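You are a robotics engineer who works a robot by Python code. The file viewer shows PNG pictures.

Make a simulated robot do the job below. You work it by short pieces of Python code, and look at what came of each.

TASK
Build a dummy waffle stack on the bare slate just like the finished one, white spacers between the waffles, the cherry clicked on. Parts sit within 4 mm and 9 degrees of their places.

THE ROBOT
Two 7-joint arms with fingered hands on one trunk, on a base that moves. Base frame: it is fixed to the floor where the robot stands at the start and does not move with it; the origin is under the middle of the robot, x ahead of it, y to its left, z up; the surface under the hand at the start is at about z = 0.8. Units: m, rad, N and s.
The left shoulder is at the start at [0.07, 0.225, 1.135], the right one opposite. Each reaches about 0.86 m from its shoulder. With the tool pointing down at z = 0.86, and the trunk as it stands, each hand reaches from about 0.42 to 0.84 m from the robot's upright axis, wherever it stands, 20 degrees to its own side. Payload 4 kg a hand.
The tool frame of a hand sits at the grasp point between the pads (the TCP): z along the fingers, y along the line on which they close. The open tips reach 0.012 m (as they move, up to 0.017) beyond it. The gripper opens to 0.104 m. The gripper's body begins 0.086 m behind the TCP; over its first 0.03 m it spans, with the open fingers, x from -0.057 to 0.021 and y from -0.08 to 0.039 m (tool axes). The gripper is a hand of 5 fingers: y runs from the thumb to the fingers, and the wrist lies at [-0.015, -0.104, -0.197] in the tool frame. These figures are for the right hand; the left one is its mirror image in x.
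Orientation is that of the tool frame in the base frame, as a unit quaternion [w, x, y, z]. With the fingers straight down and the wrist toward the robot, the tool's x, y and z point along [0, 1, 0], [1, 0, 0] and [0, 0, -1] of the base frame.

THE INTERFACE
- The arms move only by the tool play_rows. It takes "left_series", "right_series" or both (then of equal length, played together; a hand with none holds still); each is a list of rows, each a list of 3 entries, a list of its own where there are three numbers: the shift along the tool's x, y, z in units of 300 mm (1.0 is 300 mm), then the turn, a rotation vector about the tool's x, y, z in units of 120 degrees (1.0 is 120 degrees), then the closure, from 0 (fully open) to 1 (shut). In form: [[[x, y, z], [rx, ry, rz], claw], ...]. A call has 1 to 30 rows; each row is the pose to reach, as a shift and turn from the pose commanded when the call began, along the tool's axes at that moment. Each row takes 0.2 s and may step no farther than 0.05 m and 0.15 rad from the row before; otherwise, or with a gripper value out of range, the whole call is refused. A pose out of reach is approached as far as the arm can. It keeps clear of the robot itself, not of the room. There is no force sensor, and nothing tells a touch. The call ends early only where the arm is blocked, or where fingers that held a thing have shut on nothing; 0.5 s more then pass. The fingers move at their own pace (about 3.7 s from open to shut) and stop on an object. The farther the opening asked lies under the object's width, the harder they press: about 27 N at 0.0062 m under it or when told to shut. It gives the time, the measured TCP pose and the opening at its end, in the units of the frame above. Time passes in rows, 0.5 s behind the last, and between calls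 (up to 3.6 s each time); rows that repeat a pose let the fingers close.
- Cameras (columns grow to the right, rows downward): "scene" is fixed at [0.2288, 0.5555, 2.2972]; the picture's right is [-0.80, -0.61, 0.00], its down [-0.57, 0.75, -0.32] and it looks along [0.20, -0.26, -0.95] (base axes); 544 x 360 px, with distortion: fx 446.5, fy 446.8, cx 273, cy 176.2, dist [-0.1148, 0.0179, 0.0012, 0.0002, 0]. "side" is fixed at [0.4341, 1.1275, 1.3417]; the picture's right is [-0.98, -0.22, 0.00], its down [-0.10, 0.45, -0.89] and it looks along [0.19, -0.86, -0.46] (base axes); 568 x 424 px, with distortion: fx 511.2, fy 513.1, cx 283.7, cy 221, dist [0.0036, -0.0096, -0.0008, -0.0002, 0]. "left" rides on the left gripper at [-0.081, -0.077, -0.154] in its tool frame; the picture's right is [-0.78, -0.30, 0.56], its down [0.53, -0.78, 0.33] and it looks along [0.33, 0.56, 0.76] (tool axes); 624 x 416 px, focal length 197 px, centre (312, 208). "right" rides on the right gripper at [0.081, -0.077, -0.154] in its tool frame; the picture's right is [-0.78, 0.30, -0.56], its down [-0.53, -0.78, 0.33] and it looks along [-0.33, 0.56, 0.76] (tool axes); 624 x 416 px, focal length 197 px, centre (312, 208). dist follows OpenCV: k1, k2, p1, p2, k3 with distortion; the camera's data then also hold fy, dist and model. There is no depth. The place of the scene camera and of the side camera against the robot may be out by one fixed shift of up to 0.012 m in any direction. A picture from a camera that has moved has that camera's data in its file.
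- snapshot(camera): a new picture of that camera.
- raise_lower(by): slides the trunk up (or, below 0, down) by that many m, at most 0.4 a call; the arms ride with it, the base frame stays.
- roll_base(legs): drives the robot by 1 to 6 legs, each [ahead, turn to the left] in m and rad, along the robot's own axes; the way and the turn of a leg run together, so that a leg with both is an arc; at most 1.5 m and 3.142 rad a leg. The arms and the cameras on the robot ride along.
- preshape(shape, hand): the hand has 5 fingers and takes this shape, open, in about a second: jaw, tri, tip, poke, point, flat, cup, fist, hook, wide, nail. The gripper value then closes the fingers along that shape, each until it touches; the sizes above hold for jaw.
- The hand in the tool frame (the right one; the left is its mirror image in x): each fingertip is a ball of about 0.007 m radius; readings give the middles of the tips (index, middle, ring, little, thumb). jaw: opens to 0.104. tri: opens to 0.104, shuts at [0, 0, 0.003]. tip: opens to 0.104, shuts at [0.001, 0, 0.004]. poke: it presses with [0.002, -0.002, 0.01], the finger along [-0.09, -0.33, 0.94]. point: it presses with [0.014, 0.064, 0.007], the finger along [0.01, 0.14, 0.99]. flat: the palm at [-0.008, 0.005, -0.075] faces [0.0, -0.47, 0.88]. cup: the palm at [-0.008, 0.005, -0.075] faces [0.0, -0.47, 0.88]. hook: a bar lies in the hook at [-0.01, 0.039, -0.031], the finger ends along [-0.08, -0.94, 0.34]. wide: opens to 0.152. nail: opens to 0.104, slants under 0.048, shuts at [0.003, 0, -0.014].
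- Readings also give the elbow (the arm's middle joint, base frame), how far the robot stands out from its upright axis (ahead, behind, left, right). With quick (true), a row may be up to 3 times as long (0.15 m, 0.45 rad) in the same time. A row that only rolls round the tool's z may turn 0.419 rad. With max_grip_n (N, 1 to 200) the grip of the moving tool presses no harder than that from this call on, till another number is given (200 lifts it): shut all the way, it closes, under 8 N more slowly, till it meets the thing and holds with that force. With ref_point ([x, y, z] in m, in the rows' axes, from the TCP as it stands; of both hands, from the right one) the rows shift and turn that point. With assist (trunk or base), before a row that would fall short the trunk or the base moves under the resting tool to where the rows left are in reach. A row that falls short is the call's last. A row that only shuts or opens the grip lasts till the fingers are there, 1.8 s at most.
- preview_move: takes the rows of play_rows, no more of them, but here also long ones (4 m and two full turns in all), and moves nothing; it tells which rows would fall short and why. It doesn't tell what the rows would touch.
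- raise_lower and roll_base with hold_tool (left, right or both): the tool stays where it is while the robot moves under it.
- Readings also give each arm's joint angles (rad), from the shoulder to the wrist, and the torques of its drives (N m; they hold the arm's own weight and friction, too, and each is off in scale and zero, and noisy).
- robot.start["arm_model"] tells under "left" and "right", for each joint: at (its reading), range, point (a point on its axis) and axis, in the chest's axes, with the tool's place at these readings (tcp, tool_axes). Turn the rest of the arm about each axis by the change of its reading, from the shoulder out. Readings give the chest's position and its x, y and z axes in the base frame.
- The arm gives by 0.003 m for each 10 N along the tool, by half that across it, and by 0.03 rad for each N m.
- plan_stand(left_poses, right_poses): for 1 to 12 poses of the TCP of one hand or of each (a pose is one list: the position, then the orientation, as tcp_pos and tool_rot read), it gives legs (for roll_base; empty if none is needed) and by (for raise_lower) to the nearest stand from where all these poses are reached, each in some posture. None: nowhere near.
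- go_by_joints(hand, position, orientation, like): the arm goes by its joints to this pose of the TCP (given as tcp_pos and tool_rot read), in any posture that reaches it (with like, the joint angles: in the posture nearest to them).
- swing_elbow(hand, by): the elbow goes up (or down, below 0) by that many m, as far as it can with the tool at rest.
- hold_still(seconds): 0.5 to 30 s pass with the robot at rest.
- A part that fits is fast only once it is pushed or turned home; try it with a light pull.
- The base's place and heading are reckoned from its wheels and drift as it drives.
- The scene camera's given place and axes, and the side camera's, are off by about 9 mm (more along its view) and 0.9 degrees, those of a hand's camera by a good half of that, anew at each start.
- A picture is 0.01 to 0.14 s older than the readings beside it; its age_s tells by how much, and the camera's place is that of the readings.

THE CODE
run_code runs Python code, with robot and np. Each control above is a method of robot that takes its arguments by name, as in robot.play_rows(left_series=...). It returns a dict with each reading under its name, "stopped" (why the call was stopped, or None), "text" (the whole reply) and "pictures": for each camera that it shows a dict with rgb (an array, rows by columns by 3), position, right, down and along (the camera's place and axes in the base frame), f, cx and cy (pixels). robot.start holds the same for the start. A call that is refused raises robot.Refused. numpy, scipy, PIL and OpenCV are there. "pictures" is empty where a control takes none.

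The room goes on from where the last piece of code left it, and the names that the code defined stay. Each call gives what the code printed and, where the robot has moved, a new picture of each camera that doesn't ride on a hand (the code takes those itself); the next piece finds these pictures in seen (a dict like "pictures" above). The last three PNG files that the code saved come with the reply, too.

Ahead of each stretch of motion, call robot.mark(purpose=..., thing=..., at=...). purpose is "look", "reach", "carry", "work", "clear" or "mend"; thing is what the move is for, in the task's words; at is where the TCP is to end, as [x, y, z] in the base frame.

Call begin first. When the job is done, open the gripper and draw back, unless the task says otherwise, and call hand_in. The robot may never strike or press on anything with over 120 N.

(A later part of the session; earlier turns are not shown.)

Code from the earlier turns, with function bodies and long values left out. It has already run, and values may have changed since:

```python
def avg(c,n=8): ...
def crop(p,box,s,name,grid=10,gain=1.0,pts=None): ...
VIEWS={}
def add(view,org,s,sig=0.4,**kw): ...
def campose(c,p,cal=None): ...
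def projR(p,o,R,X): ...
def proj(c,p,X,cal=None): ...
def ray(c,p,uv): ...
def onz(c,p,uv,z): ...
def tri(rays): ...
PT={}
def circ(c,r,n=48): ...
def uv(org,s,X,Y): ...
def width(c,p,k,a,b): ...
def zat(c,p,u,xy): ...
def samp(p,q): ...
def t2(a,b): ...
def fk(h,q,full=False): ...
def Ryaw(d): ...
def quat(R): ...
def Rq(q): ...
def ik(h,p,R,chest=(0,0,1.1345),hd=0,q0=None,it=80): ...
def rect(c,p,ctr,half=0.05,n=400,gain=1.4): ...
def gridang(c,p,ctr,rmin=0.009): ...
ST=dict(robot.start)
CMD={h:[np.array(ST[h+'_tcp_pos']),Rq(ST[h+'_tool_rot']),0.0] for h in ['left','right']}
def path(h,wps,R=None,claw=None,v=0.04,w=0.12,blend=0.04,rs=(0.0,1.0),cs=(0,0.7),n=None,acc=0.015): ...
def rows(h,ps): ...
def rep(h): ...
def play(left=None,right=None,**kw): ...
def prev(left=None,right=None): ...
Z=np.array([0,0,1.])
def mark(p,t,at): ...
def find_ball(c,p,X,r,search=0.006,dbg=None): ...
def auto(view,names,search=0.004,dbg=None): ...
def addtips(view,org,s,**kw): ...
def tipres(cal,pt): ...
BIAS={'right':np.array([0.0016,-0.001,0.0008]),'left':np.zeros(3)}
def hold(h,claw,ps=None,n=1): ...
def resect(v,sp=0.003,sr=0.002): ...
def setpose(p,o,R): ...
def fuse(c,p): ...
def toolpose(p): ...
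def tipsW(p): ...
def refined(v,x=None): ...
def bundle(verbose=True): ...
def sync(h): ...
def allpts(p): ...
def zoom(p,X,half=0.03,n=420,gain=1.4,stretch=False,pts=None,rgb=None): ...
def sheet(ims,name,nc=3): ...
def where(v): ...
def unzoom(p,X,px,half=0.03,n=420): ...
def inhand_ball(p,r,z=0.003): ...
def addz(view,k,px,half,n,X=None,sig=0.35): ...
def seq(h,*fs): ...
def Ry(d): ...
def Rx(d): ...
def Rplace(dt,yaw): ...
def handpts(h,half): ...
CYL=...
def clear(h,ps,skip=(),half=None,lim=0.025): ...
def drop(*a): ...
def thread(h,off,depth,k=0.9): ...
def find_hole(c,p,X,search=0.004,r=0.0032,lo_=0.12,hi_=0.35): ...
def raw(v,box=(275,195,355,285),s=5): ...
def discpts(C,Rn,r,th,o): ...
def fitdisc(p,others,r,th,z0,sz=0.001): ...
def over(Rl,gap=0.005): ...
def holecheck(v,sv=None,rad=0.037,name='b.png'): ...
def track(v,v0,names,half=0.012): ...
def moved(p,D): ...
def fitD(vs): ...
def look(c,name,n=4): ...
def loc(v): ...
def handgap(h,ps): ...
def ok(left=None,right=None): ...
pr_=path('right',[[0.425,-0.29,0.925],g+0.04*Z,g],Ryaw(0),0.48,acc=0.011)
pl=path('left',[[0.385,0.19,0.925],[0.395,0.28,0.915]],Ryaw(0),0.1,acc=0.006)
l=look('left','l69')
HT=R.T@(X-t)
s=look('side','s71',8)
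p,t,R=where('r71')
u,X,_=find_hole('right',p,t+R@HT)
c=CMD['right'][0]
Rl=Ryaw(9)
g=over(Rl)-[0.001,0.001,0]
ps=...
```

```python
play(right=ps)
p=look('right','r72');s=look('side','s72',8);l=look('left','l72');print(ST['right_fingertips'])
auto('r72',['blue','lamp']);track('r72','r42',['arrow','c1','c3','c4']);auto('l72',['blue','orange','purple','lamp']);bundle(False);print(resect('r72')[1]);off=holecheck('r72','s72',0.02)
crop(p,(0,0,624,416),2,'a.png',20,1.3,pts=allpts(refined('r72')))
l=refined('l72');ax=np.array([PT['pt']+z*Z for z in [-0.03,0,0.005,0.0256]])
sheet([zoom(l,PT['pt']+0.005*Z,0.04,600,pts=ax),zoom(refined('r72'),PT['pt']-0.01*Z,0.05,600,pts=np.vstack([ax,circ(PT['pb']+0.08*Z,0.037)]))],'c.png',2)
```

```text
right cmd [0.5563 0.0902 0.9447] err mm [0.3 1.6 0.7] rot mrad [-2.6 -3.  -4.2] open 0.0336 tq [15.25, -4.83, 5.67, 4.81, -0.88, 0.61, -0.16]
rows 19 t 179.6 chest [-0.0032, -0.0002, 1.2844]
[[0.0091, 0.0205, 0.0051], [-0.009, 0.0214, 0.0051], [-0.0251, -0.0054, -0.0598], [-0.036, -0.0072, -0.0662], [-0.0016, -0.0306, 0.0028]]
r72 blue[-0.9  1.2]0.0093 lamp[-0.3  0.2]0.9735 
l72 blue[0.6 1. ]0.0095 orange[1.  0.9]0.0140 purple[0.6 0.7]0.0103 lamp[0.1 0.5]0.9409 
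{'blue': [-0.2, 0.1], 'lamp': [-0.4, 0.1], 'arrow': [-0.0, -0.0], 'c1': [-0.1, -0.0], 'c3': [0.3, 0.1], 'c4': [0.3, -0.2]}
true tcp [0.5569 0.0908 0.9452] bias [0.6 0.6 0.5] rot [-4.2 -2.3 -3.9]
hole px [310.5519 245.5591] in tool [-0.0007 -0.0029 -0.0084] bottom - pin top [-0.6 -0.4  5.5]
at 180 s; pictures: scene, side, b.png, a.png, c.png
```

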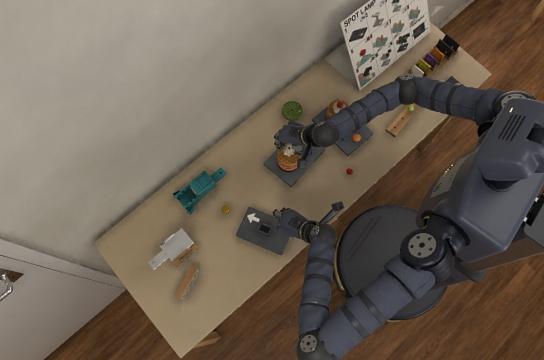

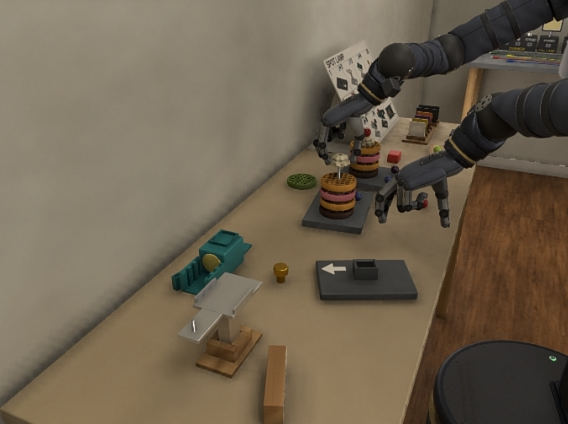

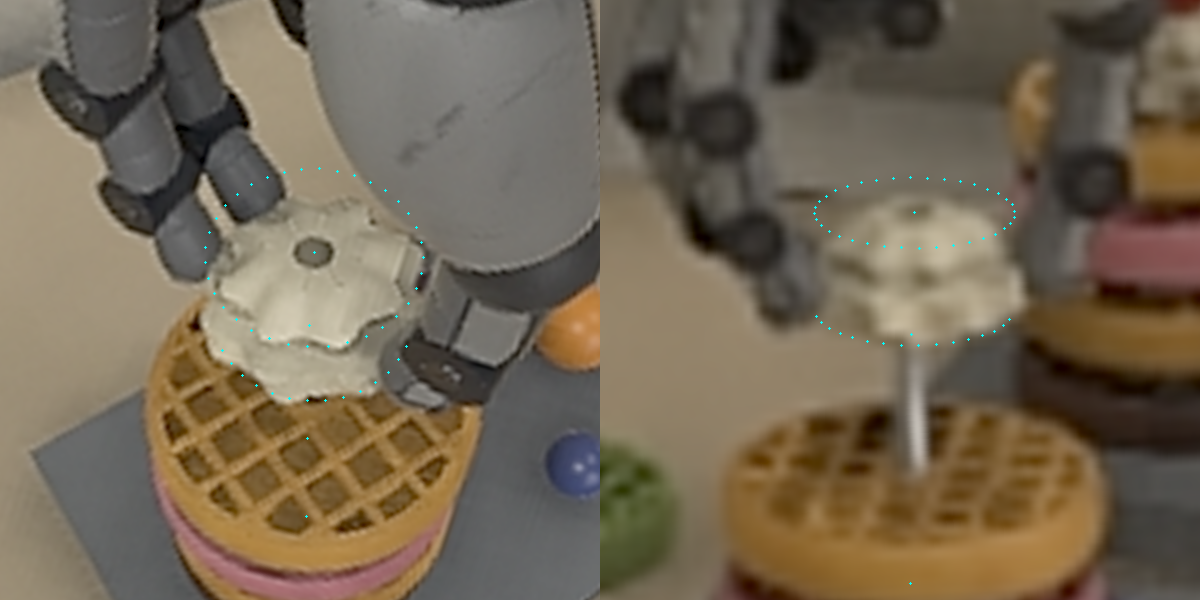

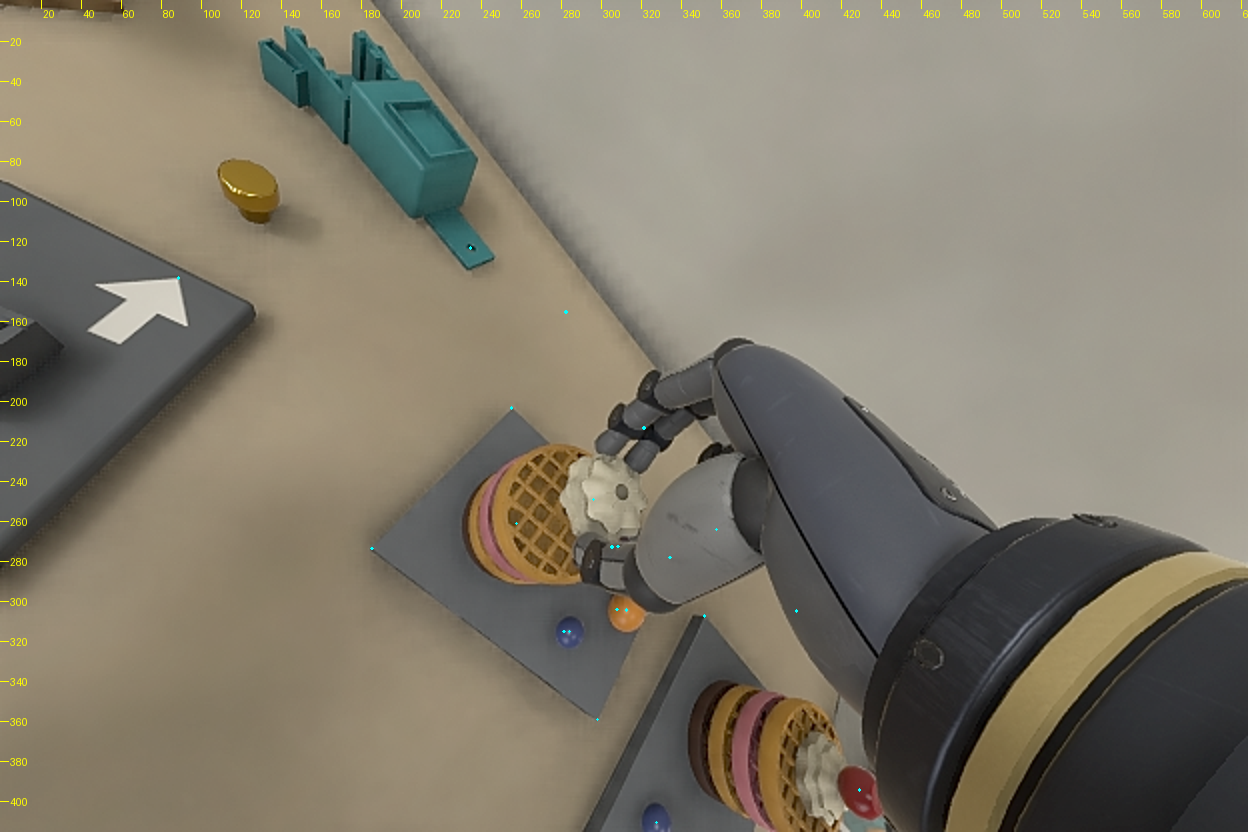

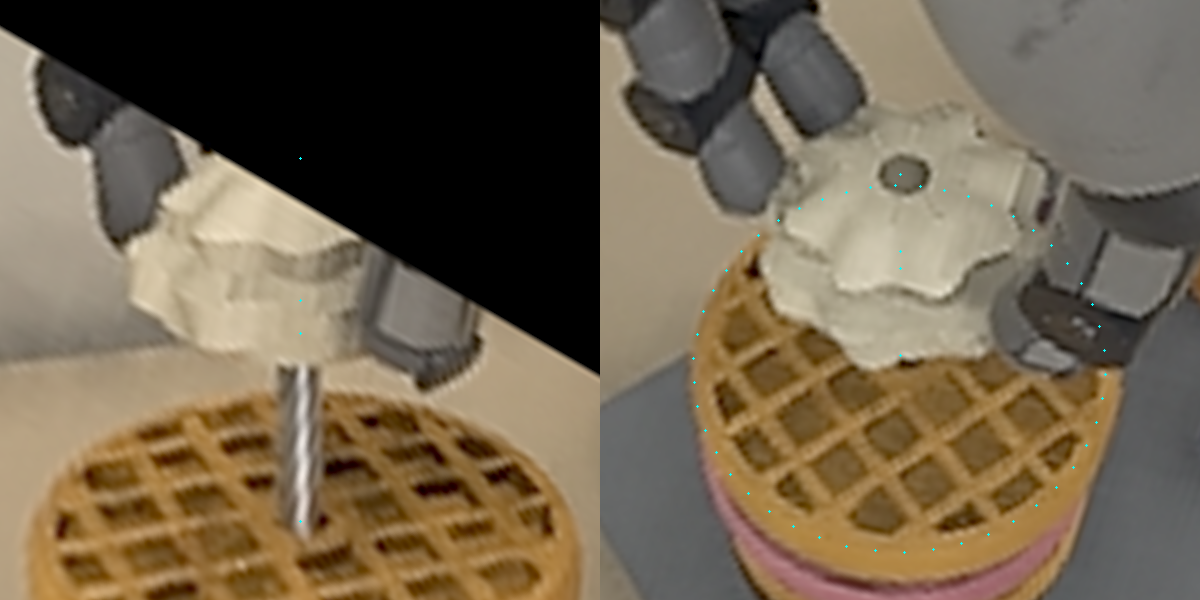

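```python
thread('right',off,0.007,0.8)
p=look('right','r73');s=look('side','s73',8)
auto('r73',['blue','lamp']);track('r73','r72',['arrow','c1','c3','c4']);bundle(False);off=holecheck('r73','s73',0.02)
```

```text
right cmd [0.5568 0.0906 0.9322] err mm [0.5 0.5 0.1] rot mrad [-3.9 -4.6 -4.2] open 0.0336 tq [14.94, -4.24, 5.46, 4.61, -0.69, 0.25, -0.21]
rows 4 t 180.7 chest [-0.003, 0.0002, 1.2844]
r73 blue[-0.7  0.3]0.0095 lamp[-0.4  0.2]1.0000 
true tcp [0.5575 0.09   0.9325] bias [ 0.8 -0.6  0.3] rot [-4.2 -3.7 -4.1]
hole px [310.7177 245.3695] in tool [-0.0008 -0.0027 -0.0084] bottom - pin top [ 0.3 -1.3 -7.2]
at 181 s; pictures: scene, side, b.png
```

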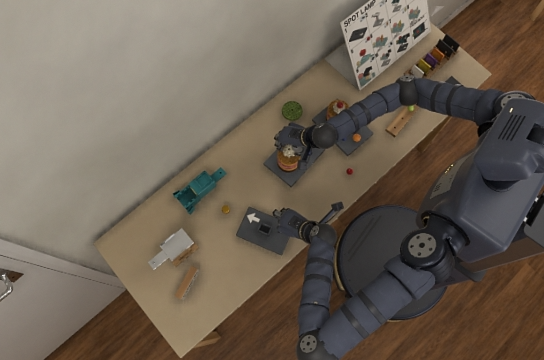

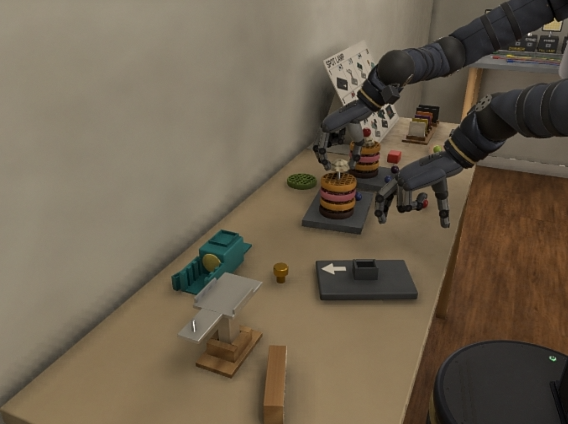

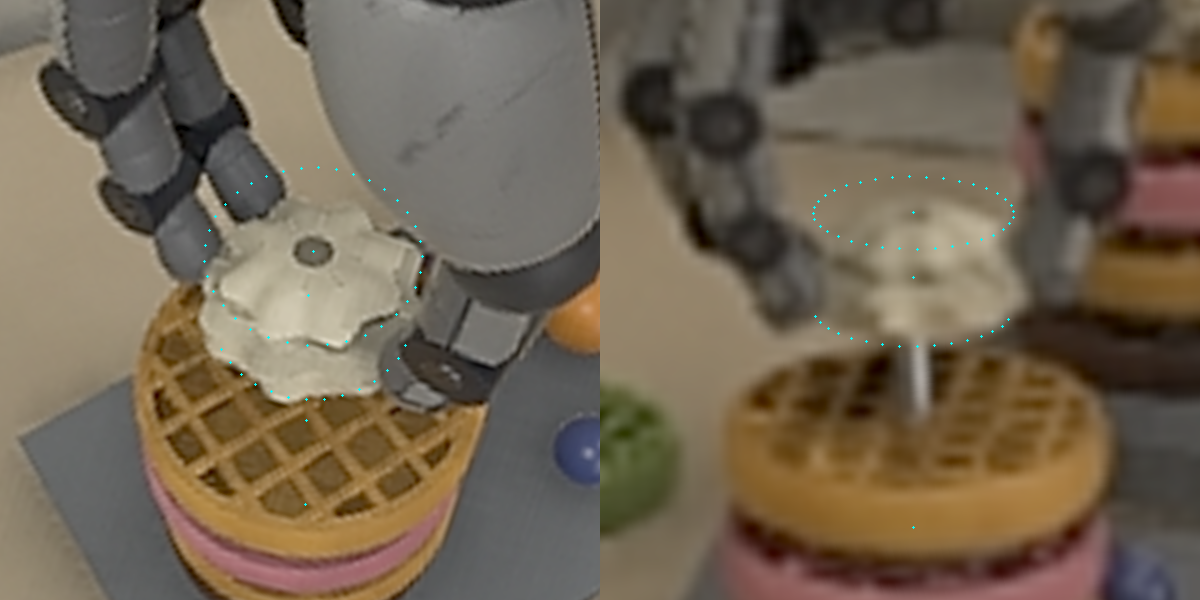

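```python
c=CMD['right'][0];d=-0.75*off*[1,1,0];e=c+d+(0.8995-(PT['pt'][2]+off[2]))*Z
play(right=path('right',[c+d-0.002*Z,e],acc=0.003,v=0.01,blend=0.002))
mark('clear','cream',e)
play(right=hold('right',0.52))
p=look('right','r74');s=look('side','s74',8);l=look('left','l74')
auto('r74',['blue','lamp']);track('r74','r73',['arrow','c1','c3','c4']);auto('l74',['blue','orange','purple','lamp']);bundle(False);pr,t,R=where('r74')
X=PT['pb']+0.1006*Z;pts=np.vstack([circ(X-0.0126*Z,0.022),X,PT['pt']])
sheet([zoom(q,X,0.04,500,pts=pts) for q in (pr,s,refined('l74'))],'b.png',3)
CYL['cream']=(PT['pb'][:2],0.021,0.915)
Rs=Ryaw(15);g=PT['cherry']+0.036*Z
ps=path('right',[e+0.055*Z,[0.40,0.0,0.93],g+0.03*Z,g],Rs,0.7,rs=(0.25,0.8),cs=(0.25,0.7),blend=0.03,acc=0.011);clear('right',ps+[[g-0.033*Z,Rs,0.7]]);ok(right=ps+[[g-0.033*Z,Rs,0.7]]);handgap('right',ps)
```

```text
right cmd [0.5565 0.0916 0.9114] err mm [ 1.3 -0.7 -1.3] rot mrad [-3.9 -4.6 -4.2] open 0.0336 tq [14.43, -5.72, 5.08, 4.42, -0.77, 0.48, -0.14]
rows 5 t 182.0 chest [-0.0032, 0.0, 1.2844]
right cmd [0.5565 0.0916 0.9114] err mm [ 1.  -0.7 -1.7] rot mrad [-2.6 -3.  -4.2] open 0.0502 tq [15.43, -5.77, 5.57, 4.62, -0.75, 0.5, -0.18]
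rows 1 t 183.6 chest [-0.0032, 0.0, 1.2844]
r74 blue[-0.5  0.2]0.0095 lamp[-0.5 -0.5]0.8745 
l74 blue[-0.2  0.7]0.0095 orange[0.4 0.4]0.0140 purple[0.1 0.2]0.0104 lamp[-0.1  0.2]0.6387 
true tcp [0.5579 0.0902 0.91  ] bias [ 1.4 -1.4 -1.4] rot [-3.4 -2.8 -4. ]
near: {'pin': (0.0191, 16, 0), 'stack': (0.0009, 0, 2), 'cream': (0.0016, 13, 2), 'cherry': (0.0028, 12, 2)}
gap between hands 0.0626433902373095
at 184 s; pictures: scene, side, b.png
```

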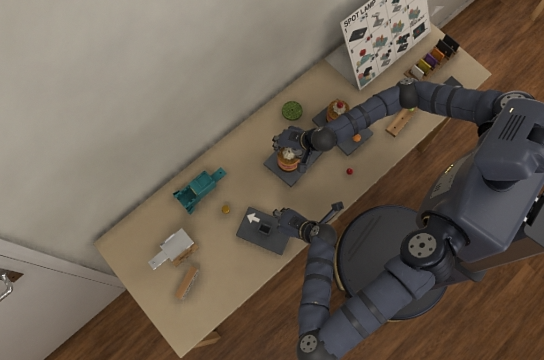

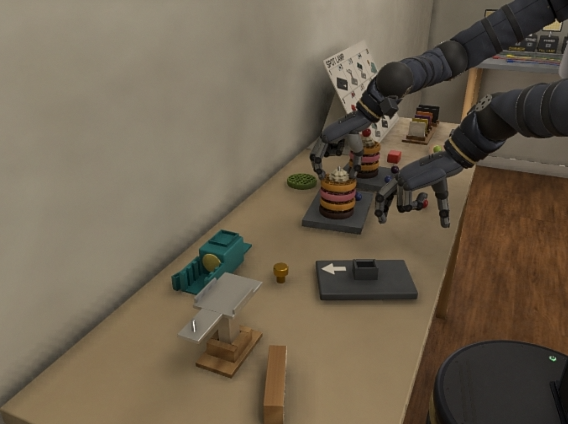

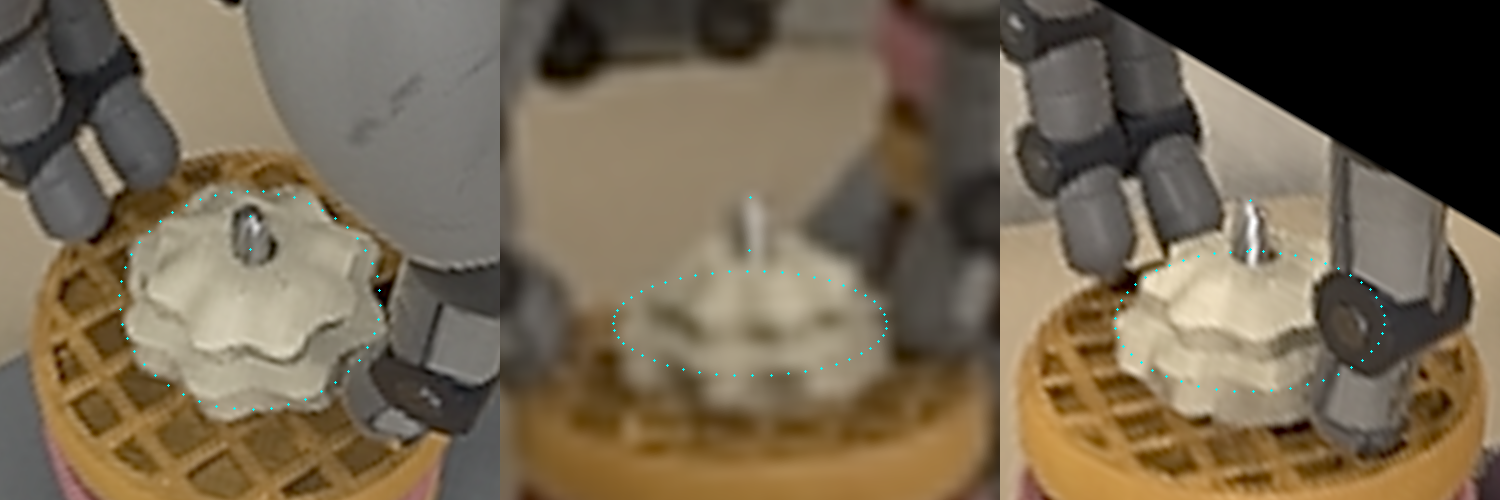

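```python
mark('reach','cherry',g)
play(right=ps)
p=look('right','r75');print(ST['right_fingertips'])
auto('r75',['cherry','blue','orange','purple']);bundle(['cherry']);p,t,R=where('r75')
crop(p,(0,0,624,416),2,'a.png',20,1.3,pts=allpts(p))
top=circ(PT['cherry']+0.0105*Z,0.006,16)
sheet([zoom(q,PT['cherry'],0.02,400,pts=top) for q in [p,refined('l26'),refined('r3'),refined('r6')]]+[zoom(q,PT['mch'],0.02,400,pts=circ(PT['mch']+0.0105*Z,0.006,16)) for q in [refined('r3'),refined('r45')]],'b.png')
```

```text
right cmd [ 0.3635 -0.0168  0.8468] err mm [0.1 0.6 0. ] rot mrad [ 0.   0.  -0.8] open 0.0333 tq [9.86, -1.19, 4.43, 5.51, -0.78, 0.35, -0.21]
rows 11 t 186.3 chest [-0.0032, 0.0, 1.2849]
[[0.0097, 0.0229, 0.0041], [-0.0093, 0.0225, 0.003], [-0.0248, -0.0068, -0.0558], [-0.036, -0.0081, -0.0612], [0.0001, -0.0242, 0.0025]]
r75 cherry[-0.8 -0.2]0.0113 blue[-0.8 -0.7]0.0099 orange[-0.5 -0.9]0.0140 purple[-0.7 -0.9]0.0106 
left [ 1.9  7.6 -4.8  1.   4.3 -2.3] [0.3 0.3 0.4 0.8 0.8 0.6]
right [  5.4  -1.5   0.7 -11.5   0.5 -10.4] [0.3 0.3 0.5 0.8 0.9 0.6]
cherry [ 0.3635 -0.0169  0.8108] [0.3 0.3 0.5]
rms 0.3578631754887109
true tcp [ 0.3636 -0.0175  0.8468] bias [ 0.  -0.6  0. ] rot [ 0.6 -1.3 -3. ]
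at 186 s; pictures: scene, side, a.png, b.png
```

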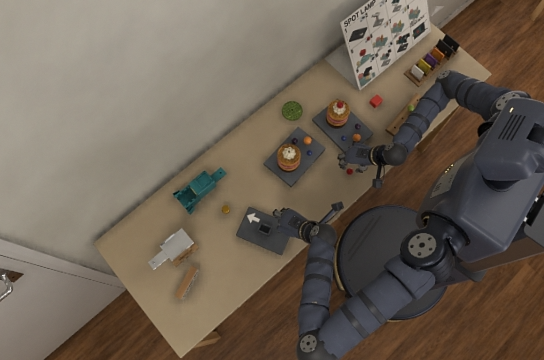

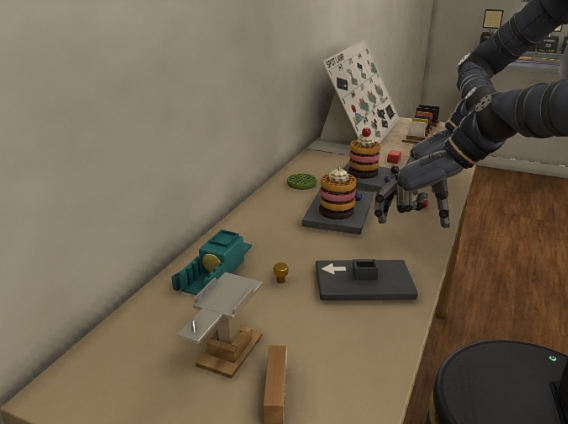

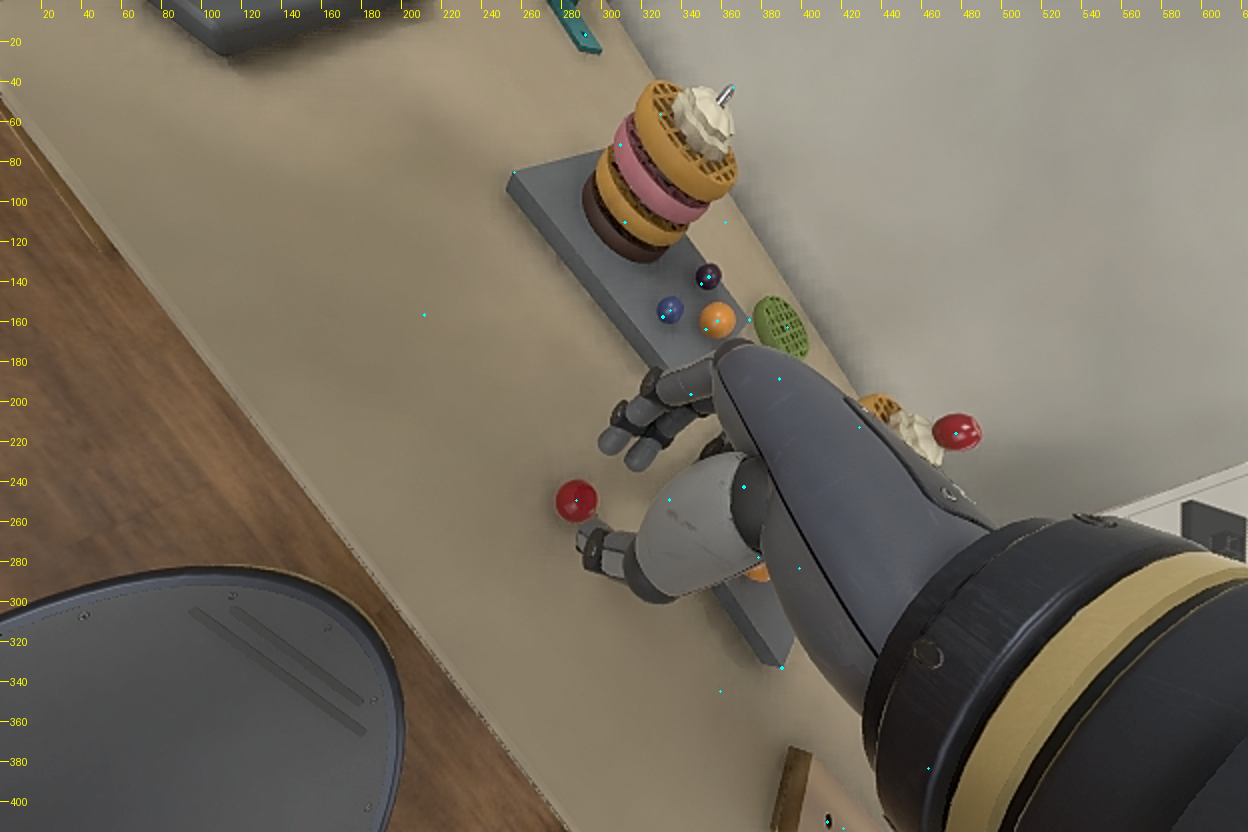

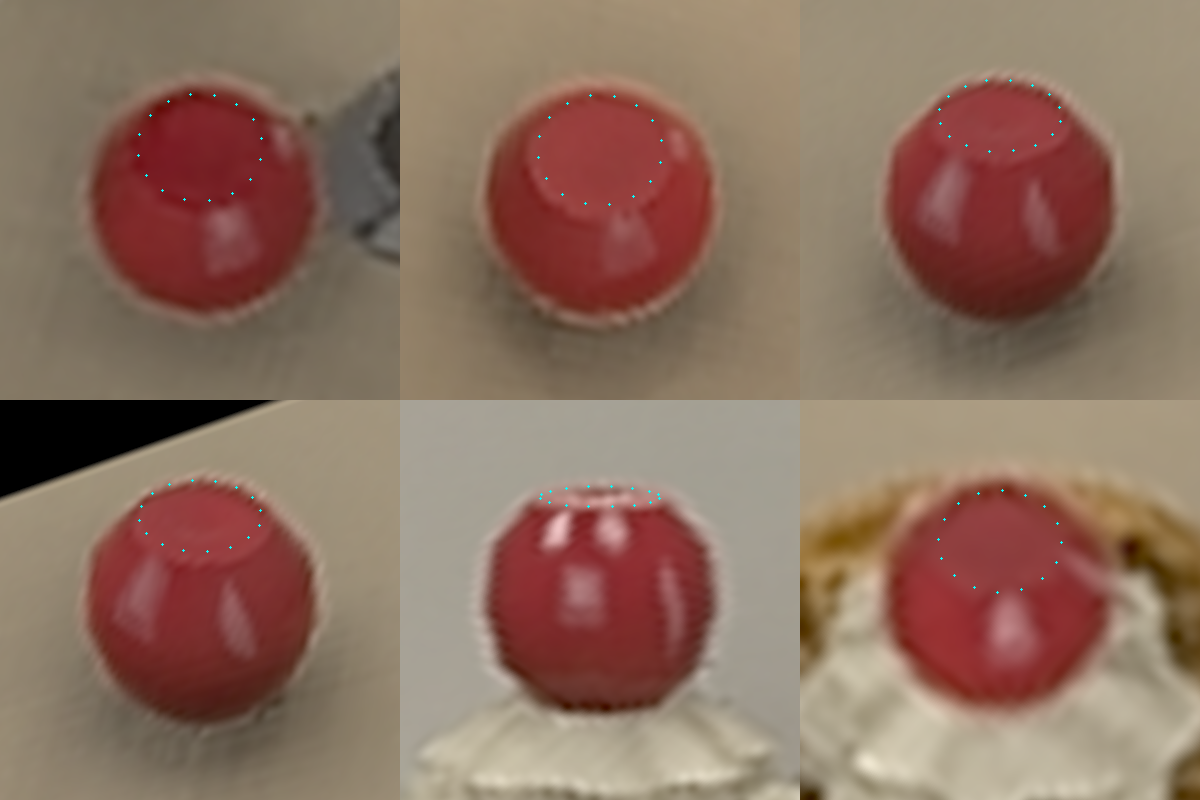

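```python
g=PT['cherry']-Rs@[0,0.0003,0.0028]-BIAS['right']
mark('reach','cherry',g)
play(right=hold('right',1.0,path('right',[g],claw=0.72,acc=0.007)),max_grip_n=4)
p=look('right','r76');print(ST['right_fingertips'])
auto('r76',['blue','orange','purple']);bundle(False);p,t,R=where('r76');print('was in tool',R.T@(PT['cherry']-t))
u=inhand_ball(p,0.0113)[0];X=onz('right',p,u,PT['cherry'][2]);HT=R.T@(X-t);print(u,HT,X-PT['cherry'])
sheet([zoom(p,X,0.03,600,pts=np.vstack([tipsW(p),circ(X+0.010*Z,0.0067,16)]))],'b.png',1)
```

```text
right cmd [ 0.3632 -0.0163  0.8136] err mm [ 0.3 -0.5  1.4] rot mrad [-1.2 -1.6  2. ] open 0.0172 tq [9.11, -1.62, 4.45, 5.71, -0.8, 0.32, -0.21]
rows 5 t 188.8 chest [-0.0033, -0.0001, 1.2848]
[[0.0085, 0.0152, 0.0037], [-0.0089, 0.0139, 0.0039], [-0.0246, -0.0074, -0.059], [-0.0362, -0.0084, -0.0653], [0.0002, -0.0184, 0.0027]]
r76 blue[-0.9 -0.6]0.0097 orange[-0.3 -0.6]0.0140 purple[-0.4 -0.7]0.0107 
true tcp [ 0.363  -0.0175  0.8146] bias [-0.1 -1.2  1.1] rot [-1.2 -1.4  0.8]
was in tool [0.0005 0.0006 0.0038]
[303.0578 244.8993] [ 0.0007 -0.0006  0.0038] [-0.0012 -0.0002  0.    ]
at 189 s; pictures: scene, side, b.png
```

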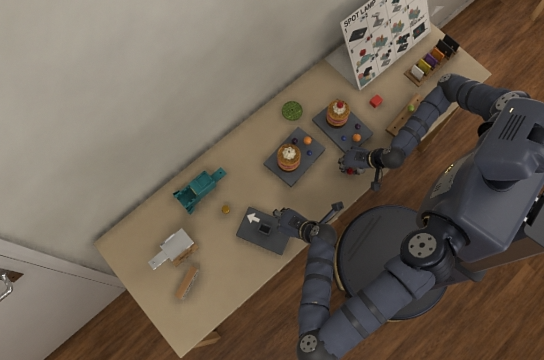

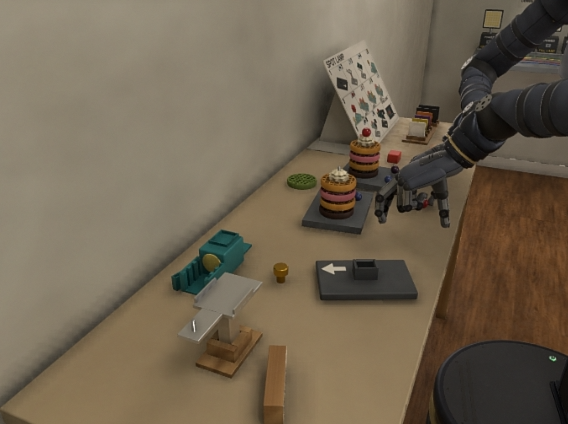

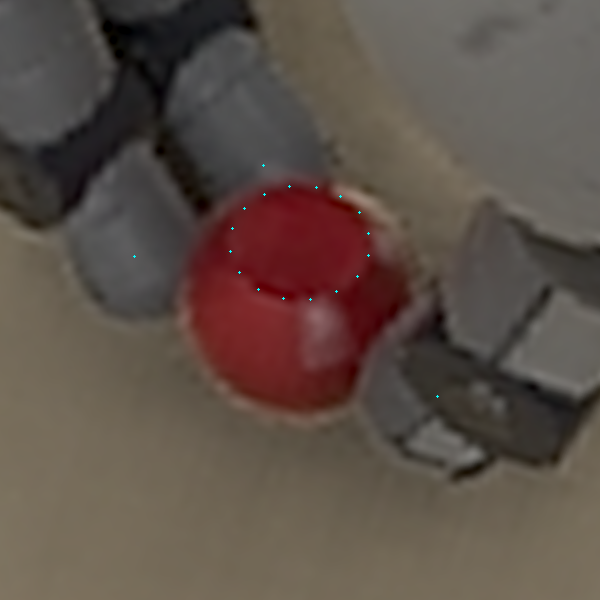

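```python
TH=0.0108;RT=np.eye(3)
mark('carry','cherry',[*PT['pb'][:2],0.933])
c=CMD['right'][0];Rl=Ryaw(12);g=over(Rl,0.004)-[0.0008,-0.0003,0]
ps=path('right',[c+0.05*Z,[0.48,0.055,0.965],g+0.017*Z,g],Rl,blend=0.04,acc=0.007,v=0.035,rs=(0.2,0.9));clear('right',ps,half=0.009);ok(right=ps)
play(right=ps,max_grip_n=3.5)
p=look('right','r77');s=look('side','s77',12);l=look('left','l77');print(ST['right_fingertips'])
auto('r77',['blue','lamp']);track('r77','r72',['arrow','c1','c3','c4']);auto('l77',['blue','orange','purple','lamp']);bundle(False)
def chcheck(i,name='b.png'):
    p,t,R=where(f'r{i}');s=VIEWS[f's{i}'][1];l=refined(f'l{i}')
    u=inhand_ball(p,0.0113)[0];X=onz('right',p,u,t[2]-HT[2]);us=find_ball('side',s,X,0.0113,0.003)[0];X2=tri([ray('right',p,u),ray('side',s,us)])
    home=np.array([*PT['pt'][:2],PT['mch'][2]])
    print('px',u,'centre - home',np.round((X-home)*1000,1),'two cams',np.round((X2-home)*1000,1))
    pts=np.vstack([circ(X+0.010*Z,0.0067,16),X,X-0.0108*Z,PT['pt'],PT['pt']-0.009*Z])
    sheet([zoom(q,PT['pt']+0.003*Z,0.03,500,pts=pts) for q in (p,s,l)],name,3)
    return X-0.0108*Z-PT['pt']
off=chcheck(77)
```

```text
near: {'cherry': (-0.0036, 0, 2), 'pin': (0.0123, 13, 2), 'cream': (0.0197, 13, 2)}
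right cmd [0.5546 0.0898 0.9462] err mm [2.6 2.8 0.9] rot mrad [-1.9  4.1 -2.5] open 0.0173 tq [15.34, -4.56, 5.66, 4.77, -0.87, 0.64, -0.14]
rows 13 t 191.9 chest [-0.0032, -0.0002, 1.2845]
[[0.0085, 0.0153, 0.0049], [-0.0089, 0.0139, 0.0039], [-0.025, -0.0062, -0.061], [-0.0373, -0.007, -0.0664], [0.0002, -0.0184, 0.0027]]
r77 blue[-0.8  0.1]0.0094 lamp[-0.6  0.3]0.8858 
l77 blue[-0.   0.5]0.0095 orange[0.4 0.4]0.0140 purple[0.1 0.3]0.0104 lamp[-0.1  0.1]0.9583 
true tcp [0.5562 0.0913 0.947 ] bias [1.6 1.4 0.8] rot [-0.5  3.7 -3.5]
px [303.0956 244.414 ] centre - home [ 1.2  1.9 13.8] two cams [ 1.6  1.1 10.5]
at 192 s; pictures: scene, side, b.png
```

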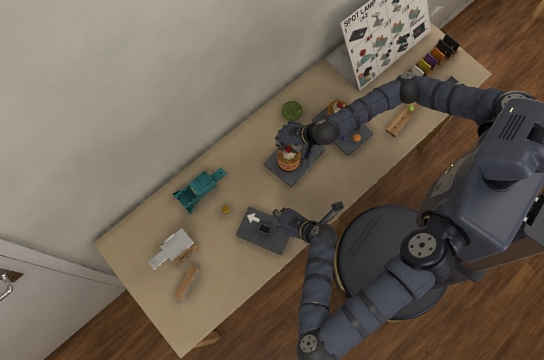

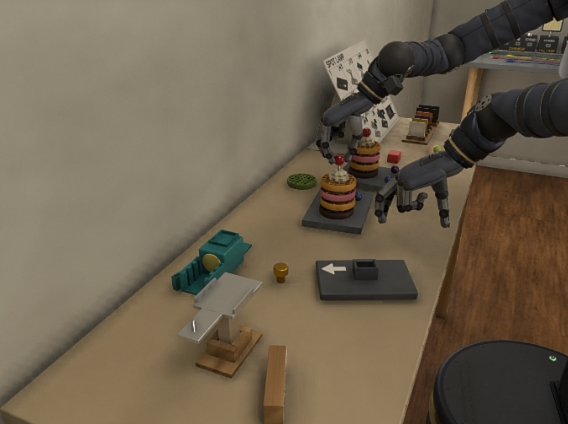

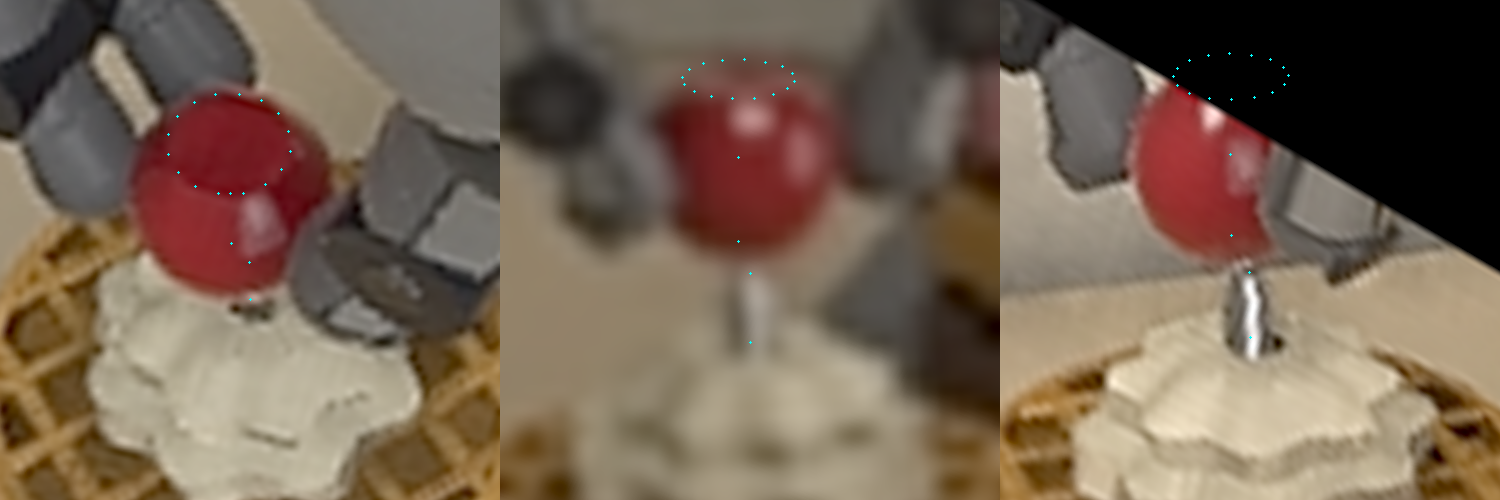

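```python
print(CMD['right'], off)
off=chcheck(77)
```

```text
[array([0.5546, 0.0898, 0.9462]), array([[-0.2079,  0.9781,  0.    ],
       [ 0.9781,  0.2079,  0.    ],
       [ 0.    ,  0.    , -1.    ]]), np.float64(1.0)] [0.0012 0.0019 0.0048]
true tcp [0.5562 0.0913 0.947 ] bias [1.6 1.4 0.8] rot [-0.5  3.7 -3.5]
px [303.0956 244.414 ] centre - home [ 1.2  1.9 13.8] two cams [ 1.6  1.1 10.5]
at 192 s; pictures: b.png
```

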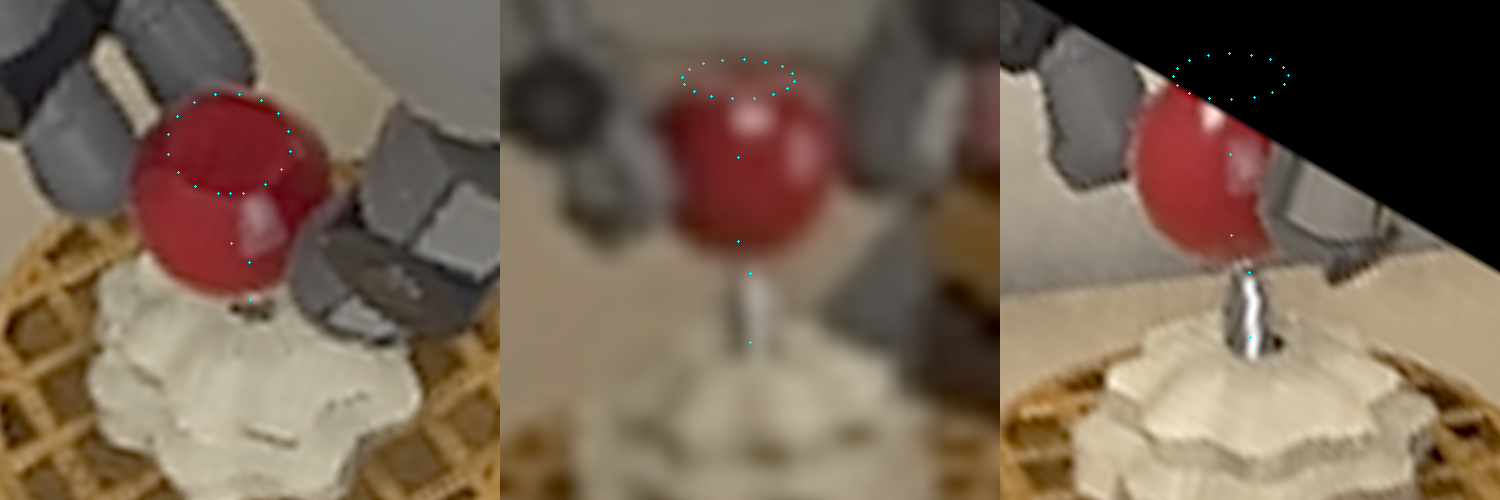

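```python
o=np.array([0.0013,0.0016,0.0035])
thread('right',o,0.0035,0.85)
p=look('right','r78');s=look('side','s78',12);l=look('left','l78')
auto('r78',['blue','lamp']);track('r78','r77',['arrow','c1','c3','c4']);auto('l78',['blue','orange','purple','lamp']);bundle(False);off=chcheck(78)
```

```text
right cmd [0.5535 0.0885 0.9392] err mm [1.3 0.2 0. ] rot mrad [-1.6  1.3 -2.5] open 0.0173 tq [14.92, -4.68, 5.86, 4.8, -0.71, 0.55, -0.2]
rows 3 t 192.9 chest [-0.0033, 0.0002, 1.286]
r78 blue[-0.2  0.5]0.0094 lamp[-0.1  0.5]1.0000 
l78 blue[-0.1  0.8]0.0095 orange[0.4 0.6]0.0140 purple[0.1 0.4]0.0105 lamp[0.  0.2]0.6481 
true tcp [0.555  0.0889 0.9391] bias [ 1.5  0.5 -0.1] rot [-0.6  0.8 -2.9]
px [302.9661 244.3043] centre - home [ 0.  -0.2  5.9] two cams [ 0.6 -0.7  4.7]
at 193 s; pictures: scene, side, b.png
```

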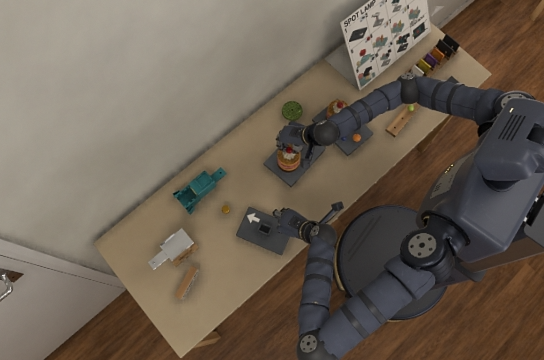

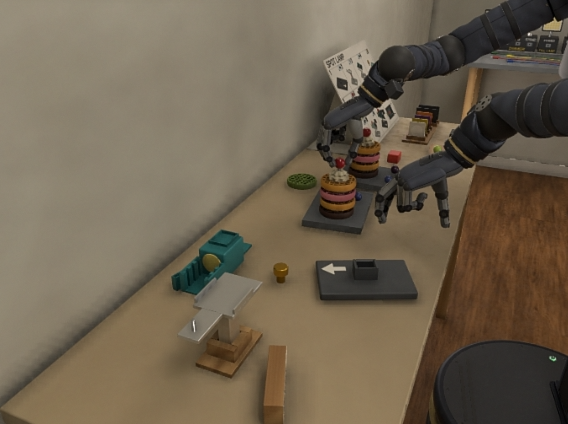

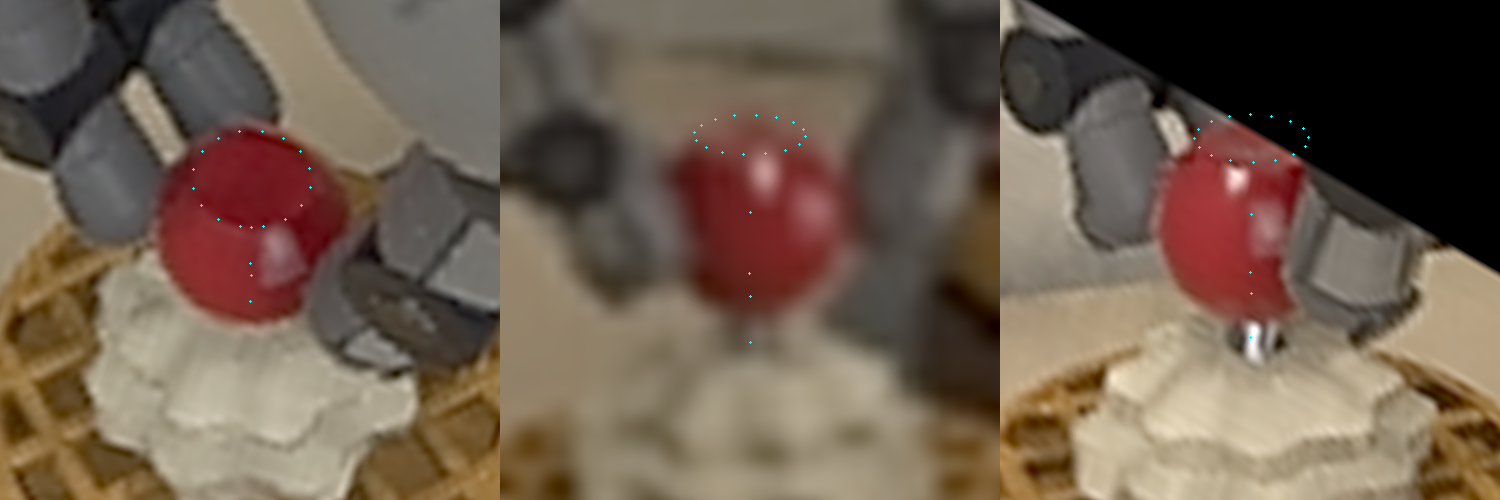

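```python
c=CMD['right'][0].copy();Rr=CMD['right'][1]
mark('work','cherry',c-0.007*Z)
play(right=[[c-z*Z,Rr,1.0] for z in (0.002,0.004,0.0055,0.007)],max_grip_n=9)
p=look('right','r79');s=look('side','s79',12);l=look('left','l79')
auto('r79',['blue','lamp']);track('r79','r78',['arrow','c1','c3','c4']);auto('l79',['blue','orange','purple','lamp']);bundle(False);off=chcheck(79)
```

```text
right cmd [0.5535 0.0885 0.9322] err mm [0.7 1.5 1.5] rot mrad [ 1.6 -1.3 -1.2] open 0.0157 tq [12.02, -4.5, 3.96, 3.36, -0.06, 0.0, -0.29]
rows 4 t 193.9 chest [-0.0034, 0.0003, 1.286]
r79 blue[-0.6  0.3]0.0094 lamp[-0.6 -0.4]1.0000 
l79 blue[-0.6  0.7]0.0095 orange[-0.2  0.6]0.0140 purple[-0.3  0.4]0.0104 lamp[-0.1  0.3]0.9394 
true tcp [0.5548 0.0887 0.9335] bias [1.3 0.3 1.3] rot [ 0.8 -1.5 -2.7]
px [302.8947 243.5859] centre - home [0.4 0.  0.3] two cams [ 0.3 -0.5 -2.1]
at 194 s; pictures: scene, side, b.png
```

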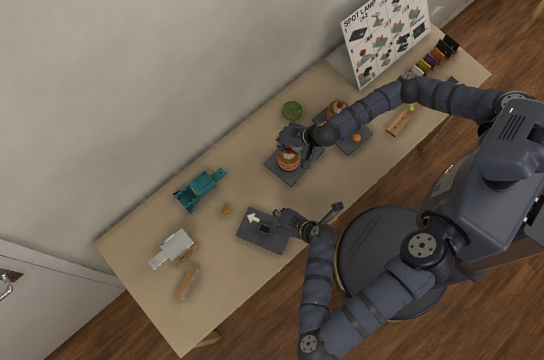

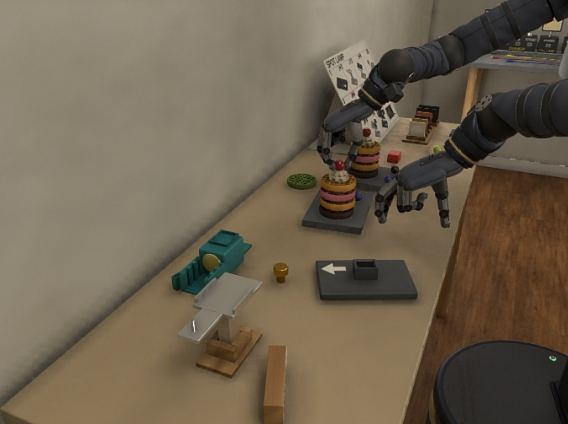

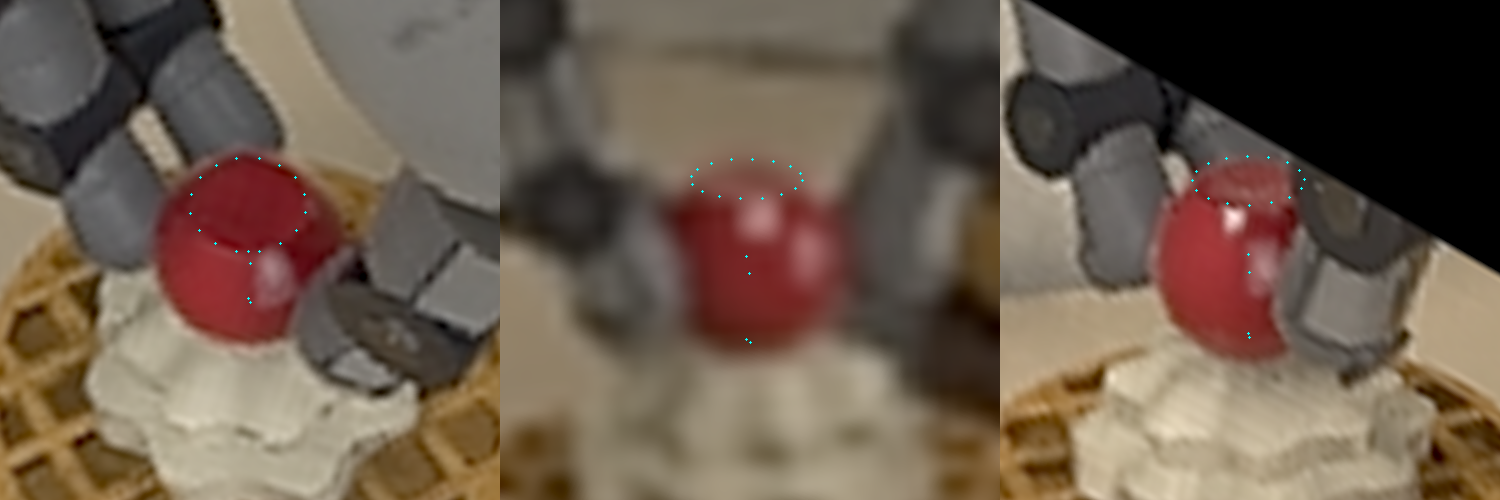

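```python
c=CMD['right'][0].copy();Rr=CMD['right'][1]
mark('work','cherry',c-0.004*Z)
r=play(right=[[c-z*Z,Rr,1.0] for z in (0.0015,0.003,0.004)],max_grip_n=15)
print(r['text'])
p=look('right','r80');s=look('side','s80',12);l=look('left','l80')
auto('r80',['blue','lamp']);track('r80','r79',['arrow','c1','c3','c4']);auto('l80',['blue','orange','purple','lamp']);bundle(False);off=chcheck(80)
```

```text
right cmd [0.5535 0.0885 0.9282] err mm [0.4 1.3 4.1] rot mrad [ 5.  -6.6 -1.2] open 0.0161 tq [9.92, -3.97, 2.84, 2.48, 0.43, -0.04, -0.36]
rows 3 t 194.7 chest [-0.0038, -0.0011, 1.2857]
time_s: 194.7
left_tcp_pos: [0.3947, 0.2793, 0.9149]
left_tool_rot: [0.002, 0.707, 0.707, 0.001]
left_opening: 0.0936
left_shape: tri
left_fingertips: [[-0.009, 0.054, 0.0037], [0.0074, 0.0539, 0.0044], [0.0247, -0.0068, -0.0561], [0.0369, -0.008, -0.0622], [0.0002, -0.0548, 0.0032]]
left_joint angles: [0.955, 1.342, -1.618, 2.325, 0.312, -1.002, 1.414]
left_joint torques: [7.79, 3.12, 4.15, 2.02, -0.56, 0.19, -0.03]
left_elbow: [0.1436, 0.5411, 1.2292]
right_tcp_pos: [0.5539, 0.0898, 0.9323]
right_tool_rot: [0.001, 0.63, 0.777, 0.004]
right_opening: 0.0161
right_shape: tri
right_fingertips: [[0.0086, 0.0145, 0.004], [-0.0084, 0.0133, 0.0023], [-0.0245, -0.0045, -0.0656], [-0.0369, -0.0038, -0.0695], [-0.0001, -0.0163, 0.0024]]
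right_joint angles: [0.991, 0.094, -1.318, 1.464, 0.405, -1.349, 1.091]
right_joint torques: [9.92, -3.97, 2.84, 2.48, 0.43, -0.04, -0.36]
right_elbow: [0.3445, -0.2383, 1.1116]
right joints allow a turn about the tool's z of: [1.047, -2.094]
trunk travel left (down, up): [-0.781, 0.159]
robot x, y, heading: [-0.0027, 0.0022, -0.003]
stands out: [0.614, 0.27, 0.609, 0.308]
chest position: [-0.0038, -0.0011, 1.2857]
chest axes: [[1.0, -0.0015, 0.0008], [0.0015, 1.0, 0.0001], [-0.0008, -0.0001, 1.0]]
r80 blue[-0.8  0.4]0.0094 lamp[-0.4 -0.2]1.0000 
l80 blue[0.3 0.5]0.0095 orange[0.7 0.5]0.0140 purple[0.5 0.5]0.0103 lamp[0.2 0.3]0.9393 
true tcp [0.5548 0.0886 0.9324] bias [1.3 0.1 4.2] rot [ 4.2 -6.4 -3.1]
px [303.348  243.5967] centre - home [ 0.7 -0.5 -0.8] two cams [ 0.7 -0.5 -0.8]
at 195 s; pictures: scene, side, b.png
```

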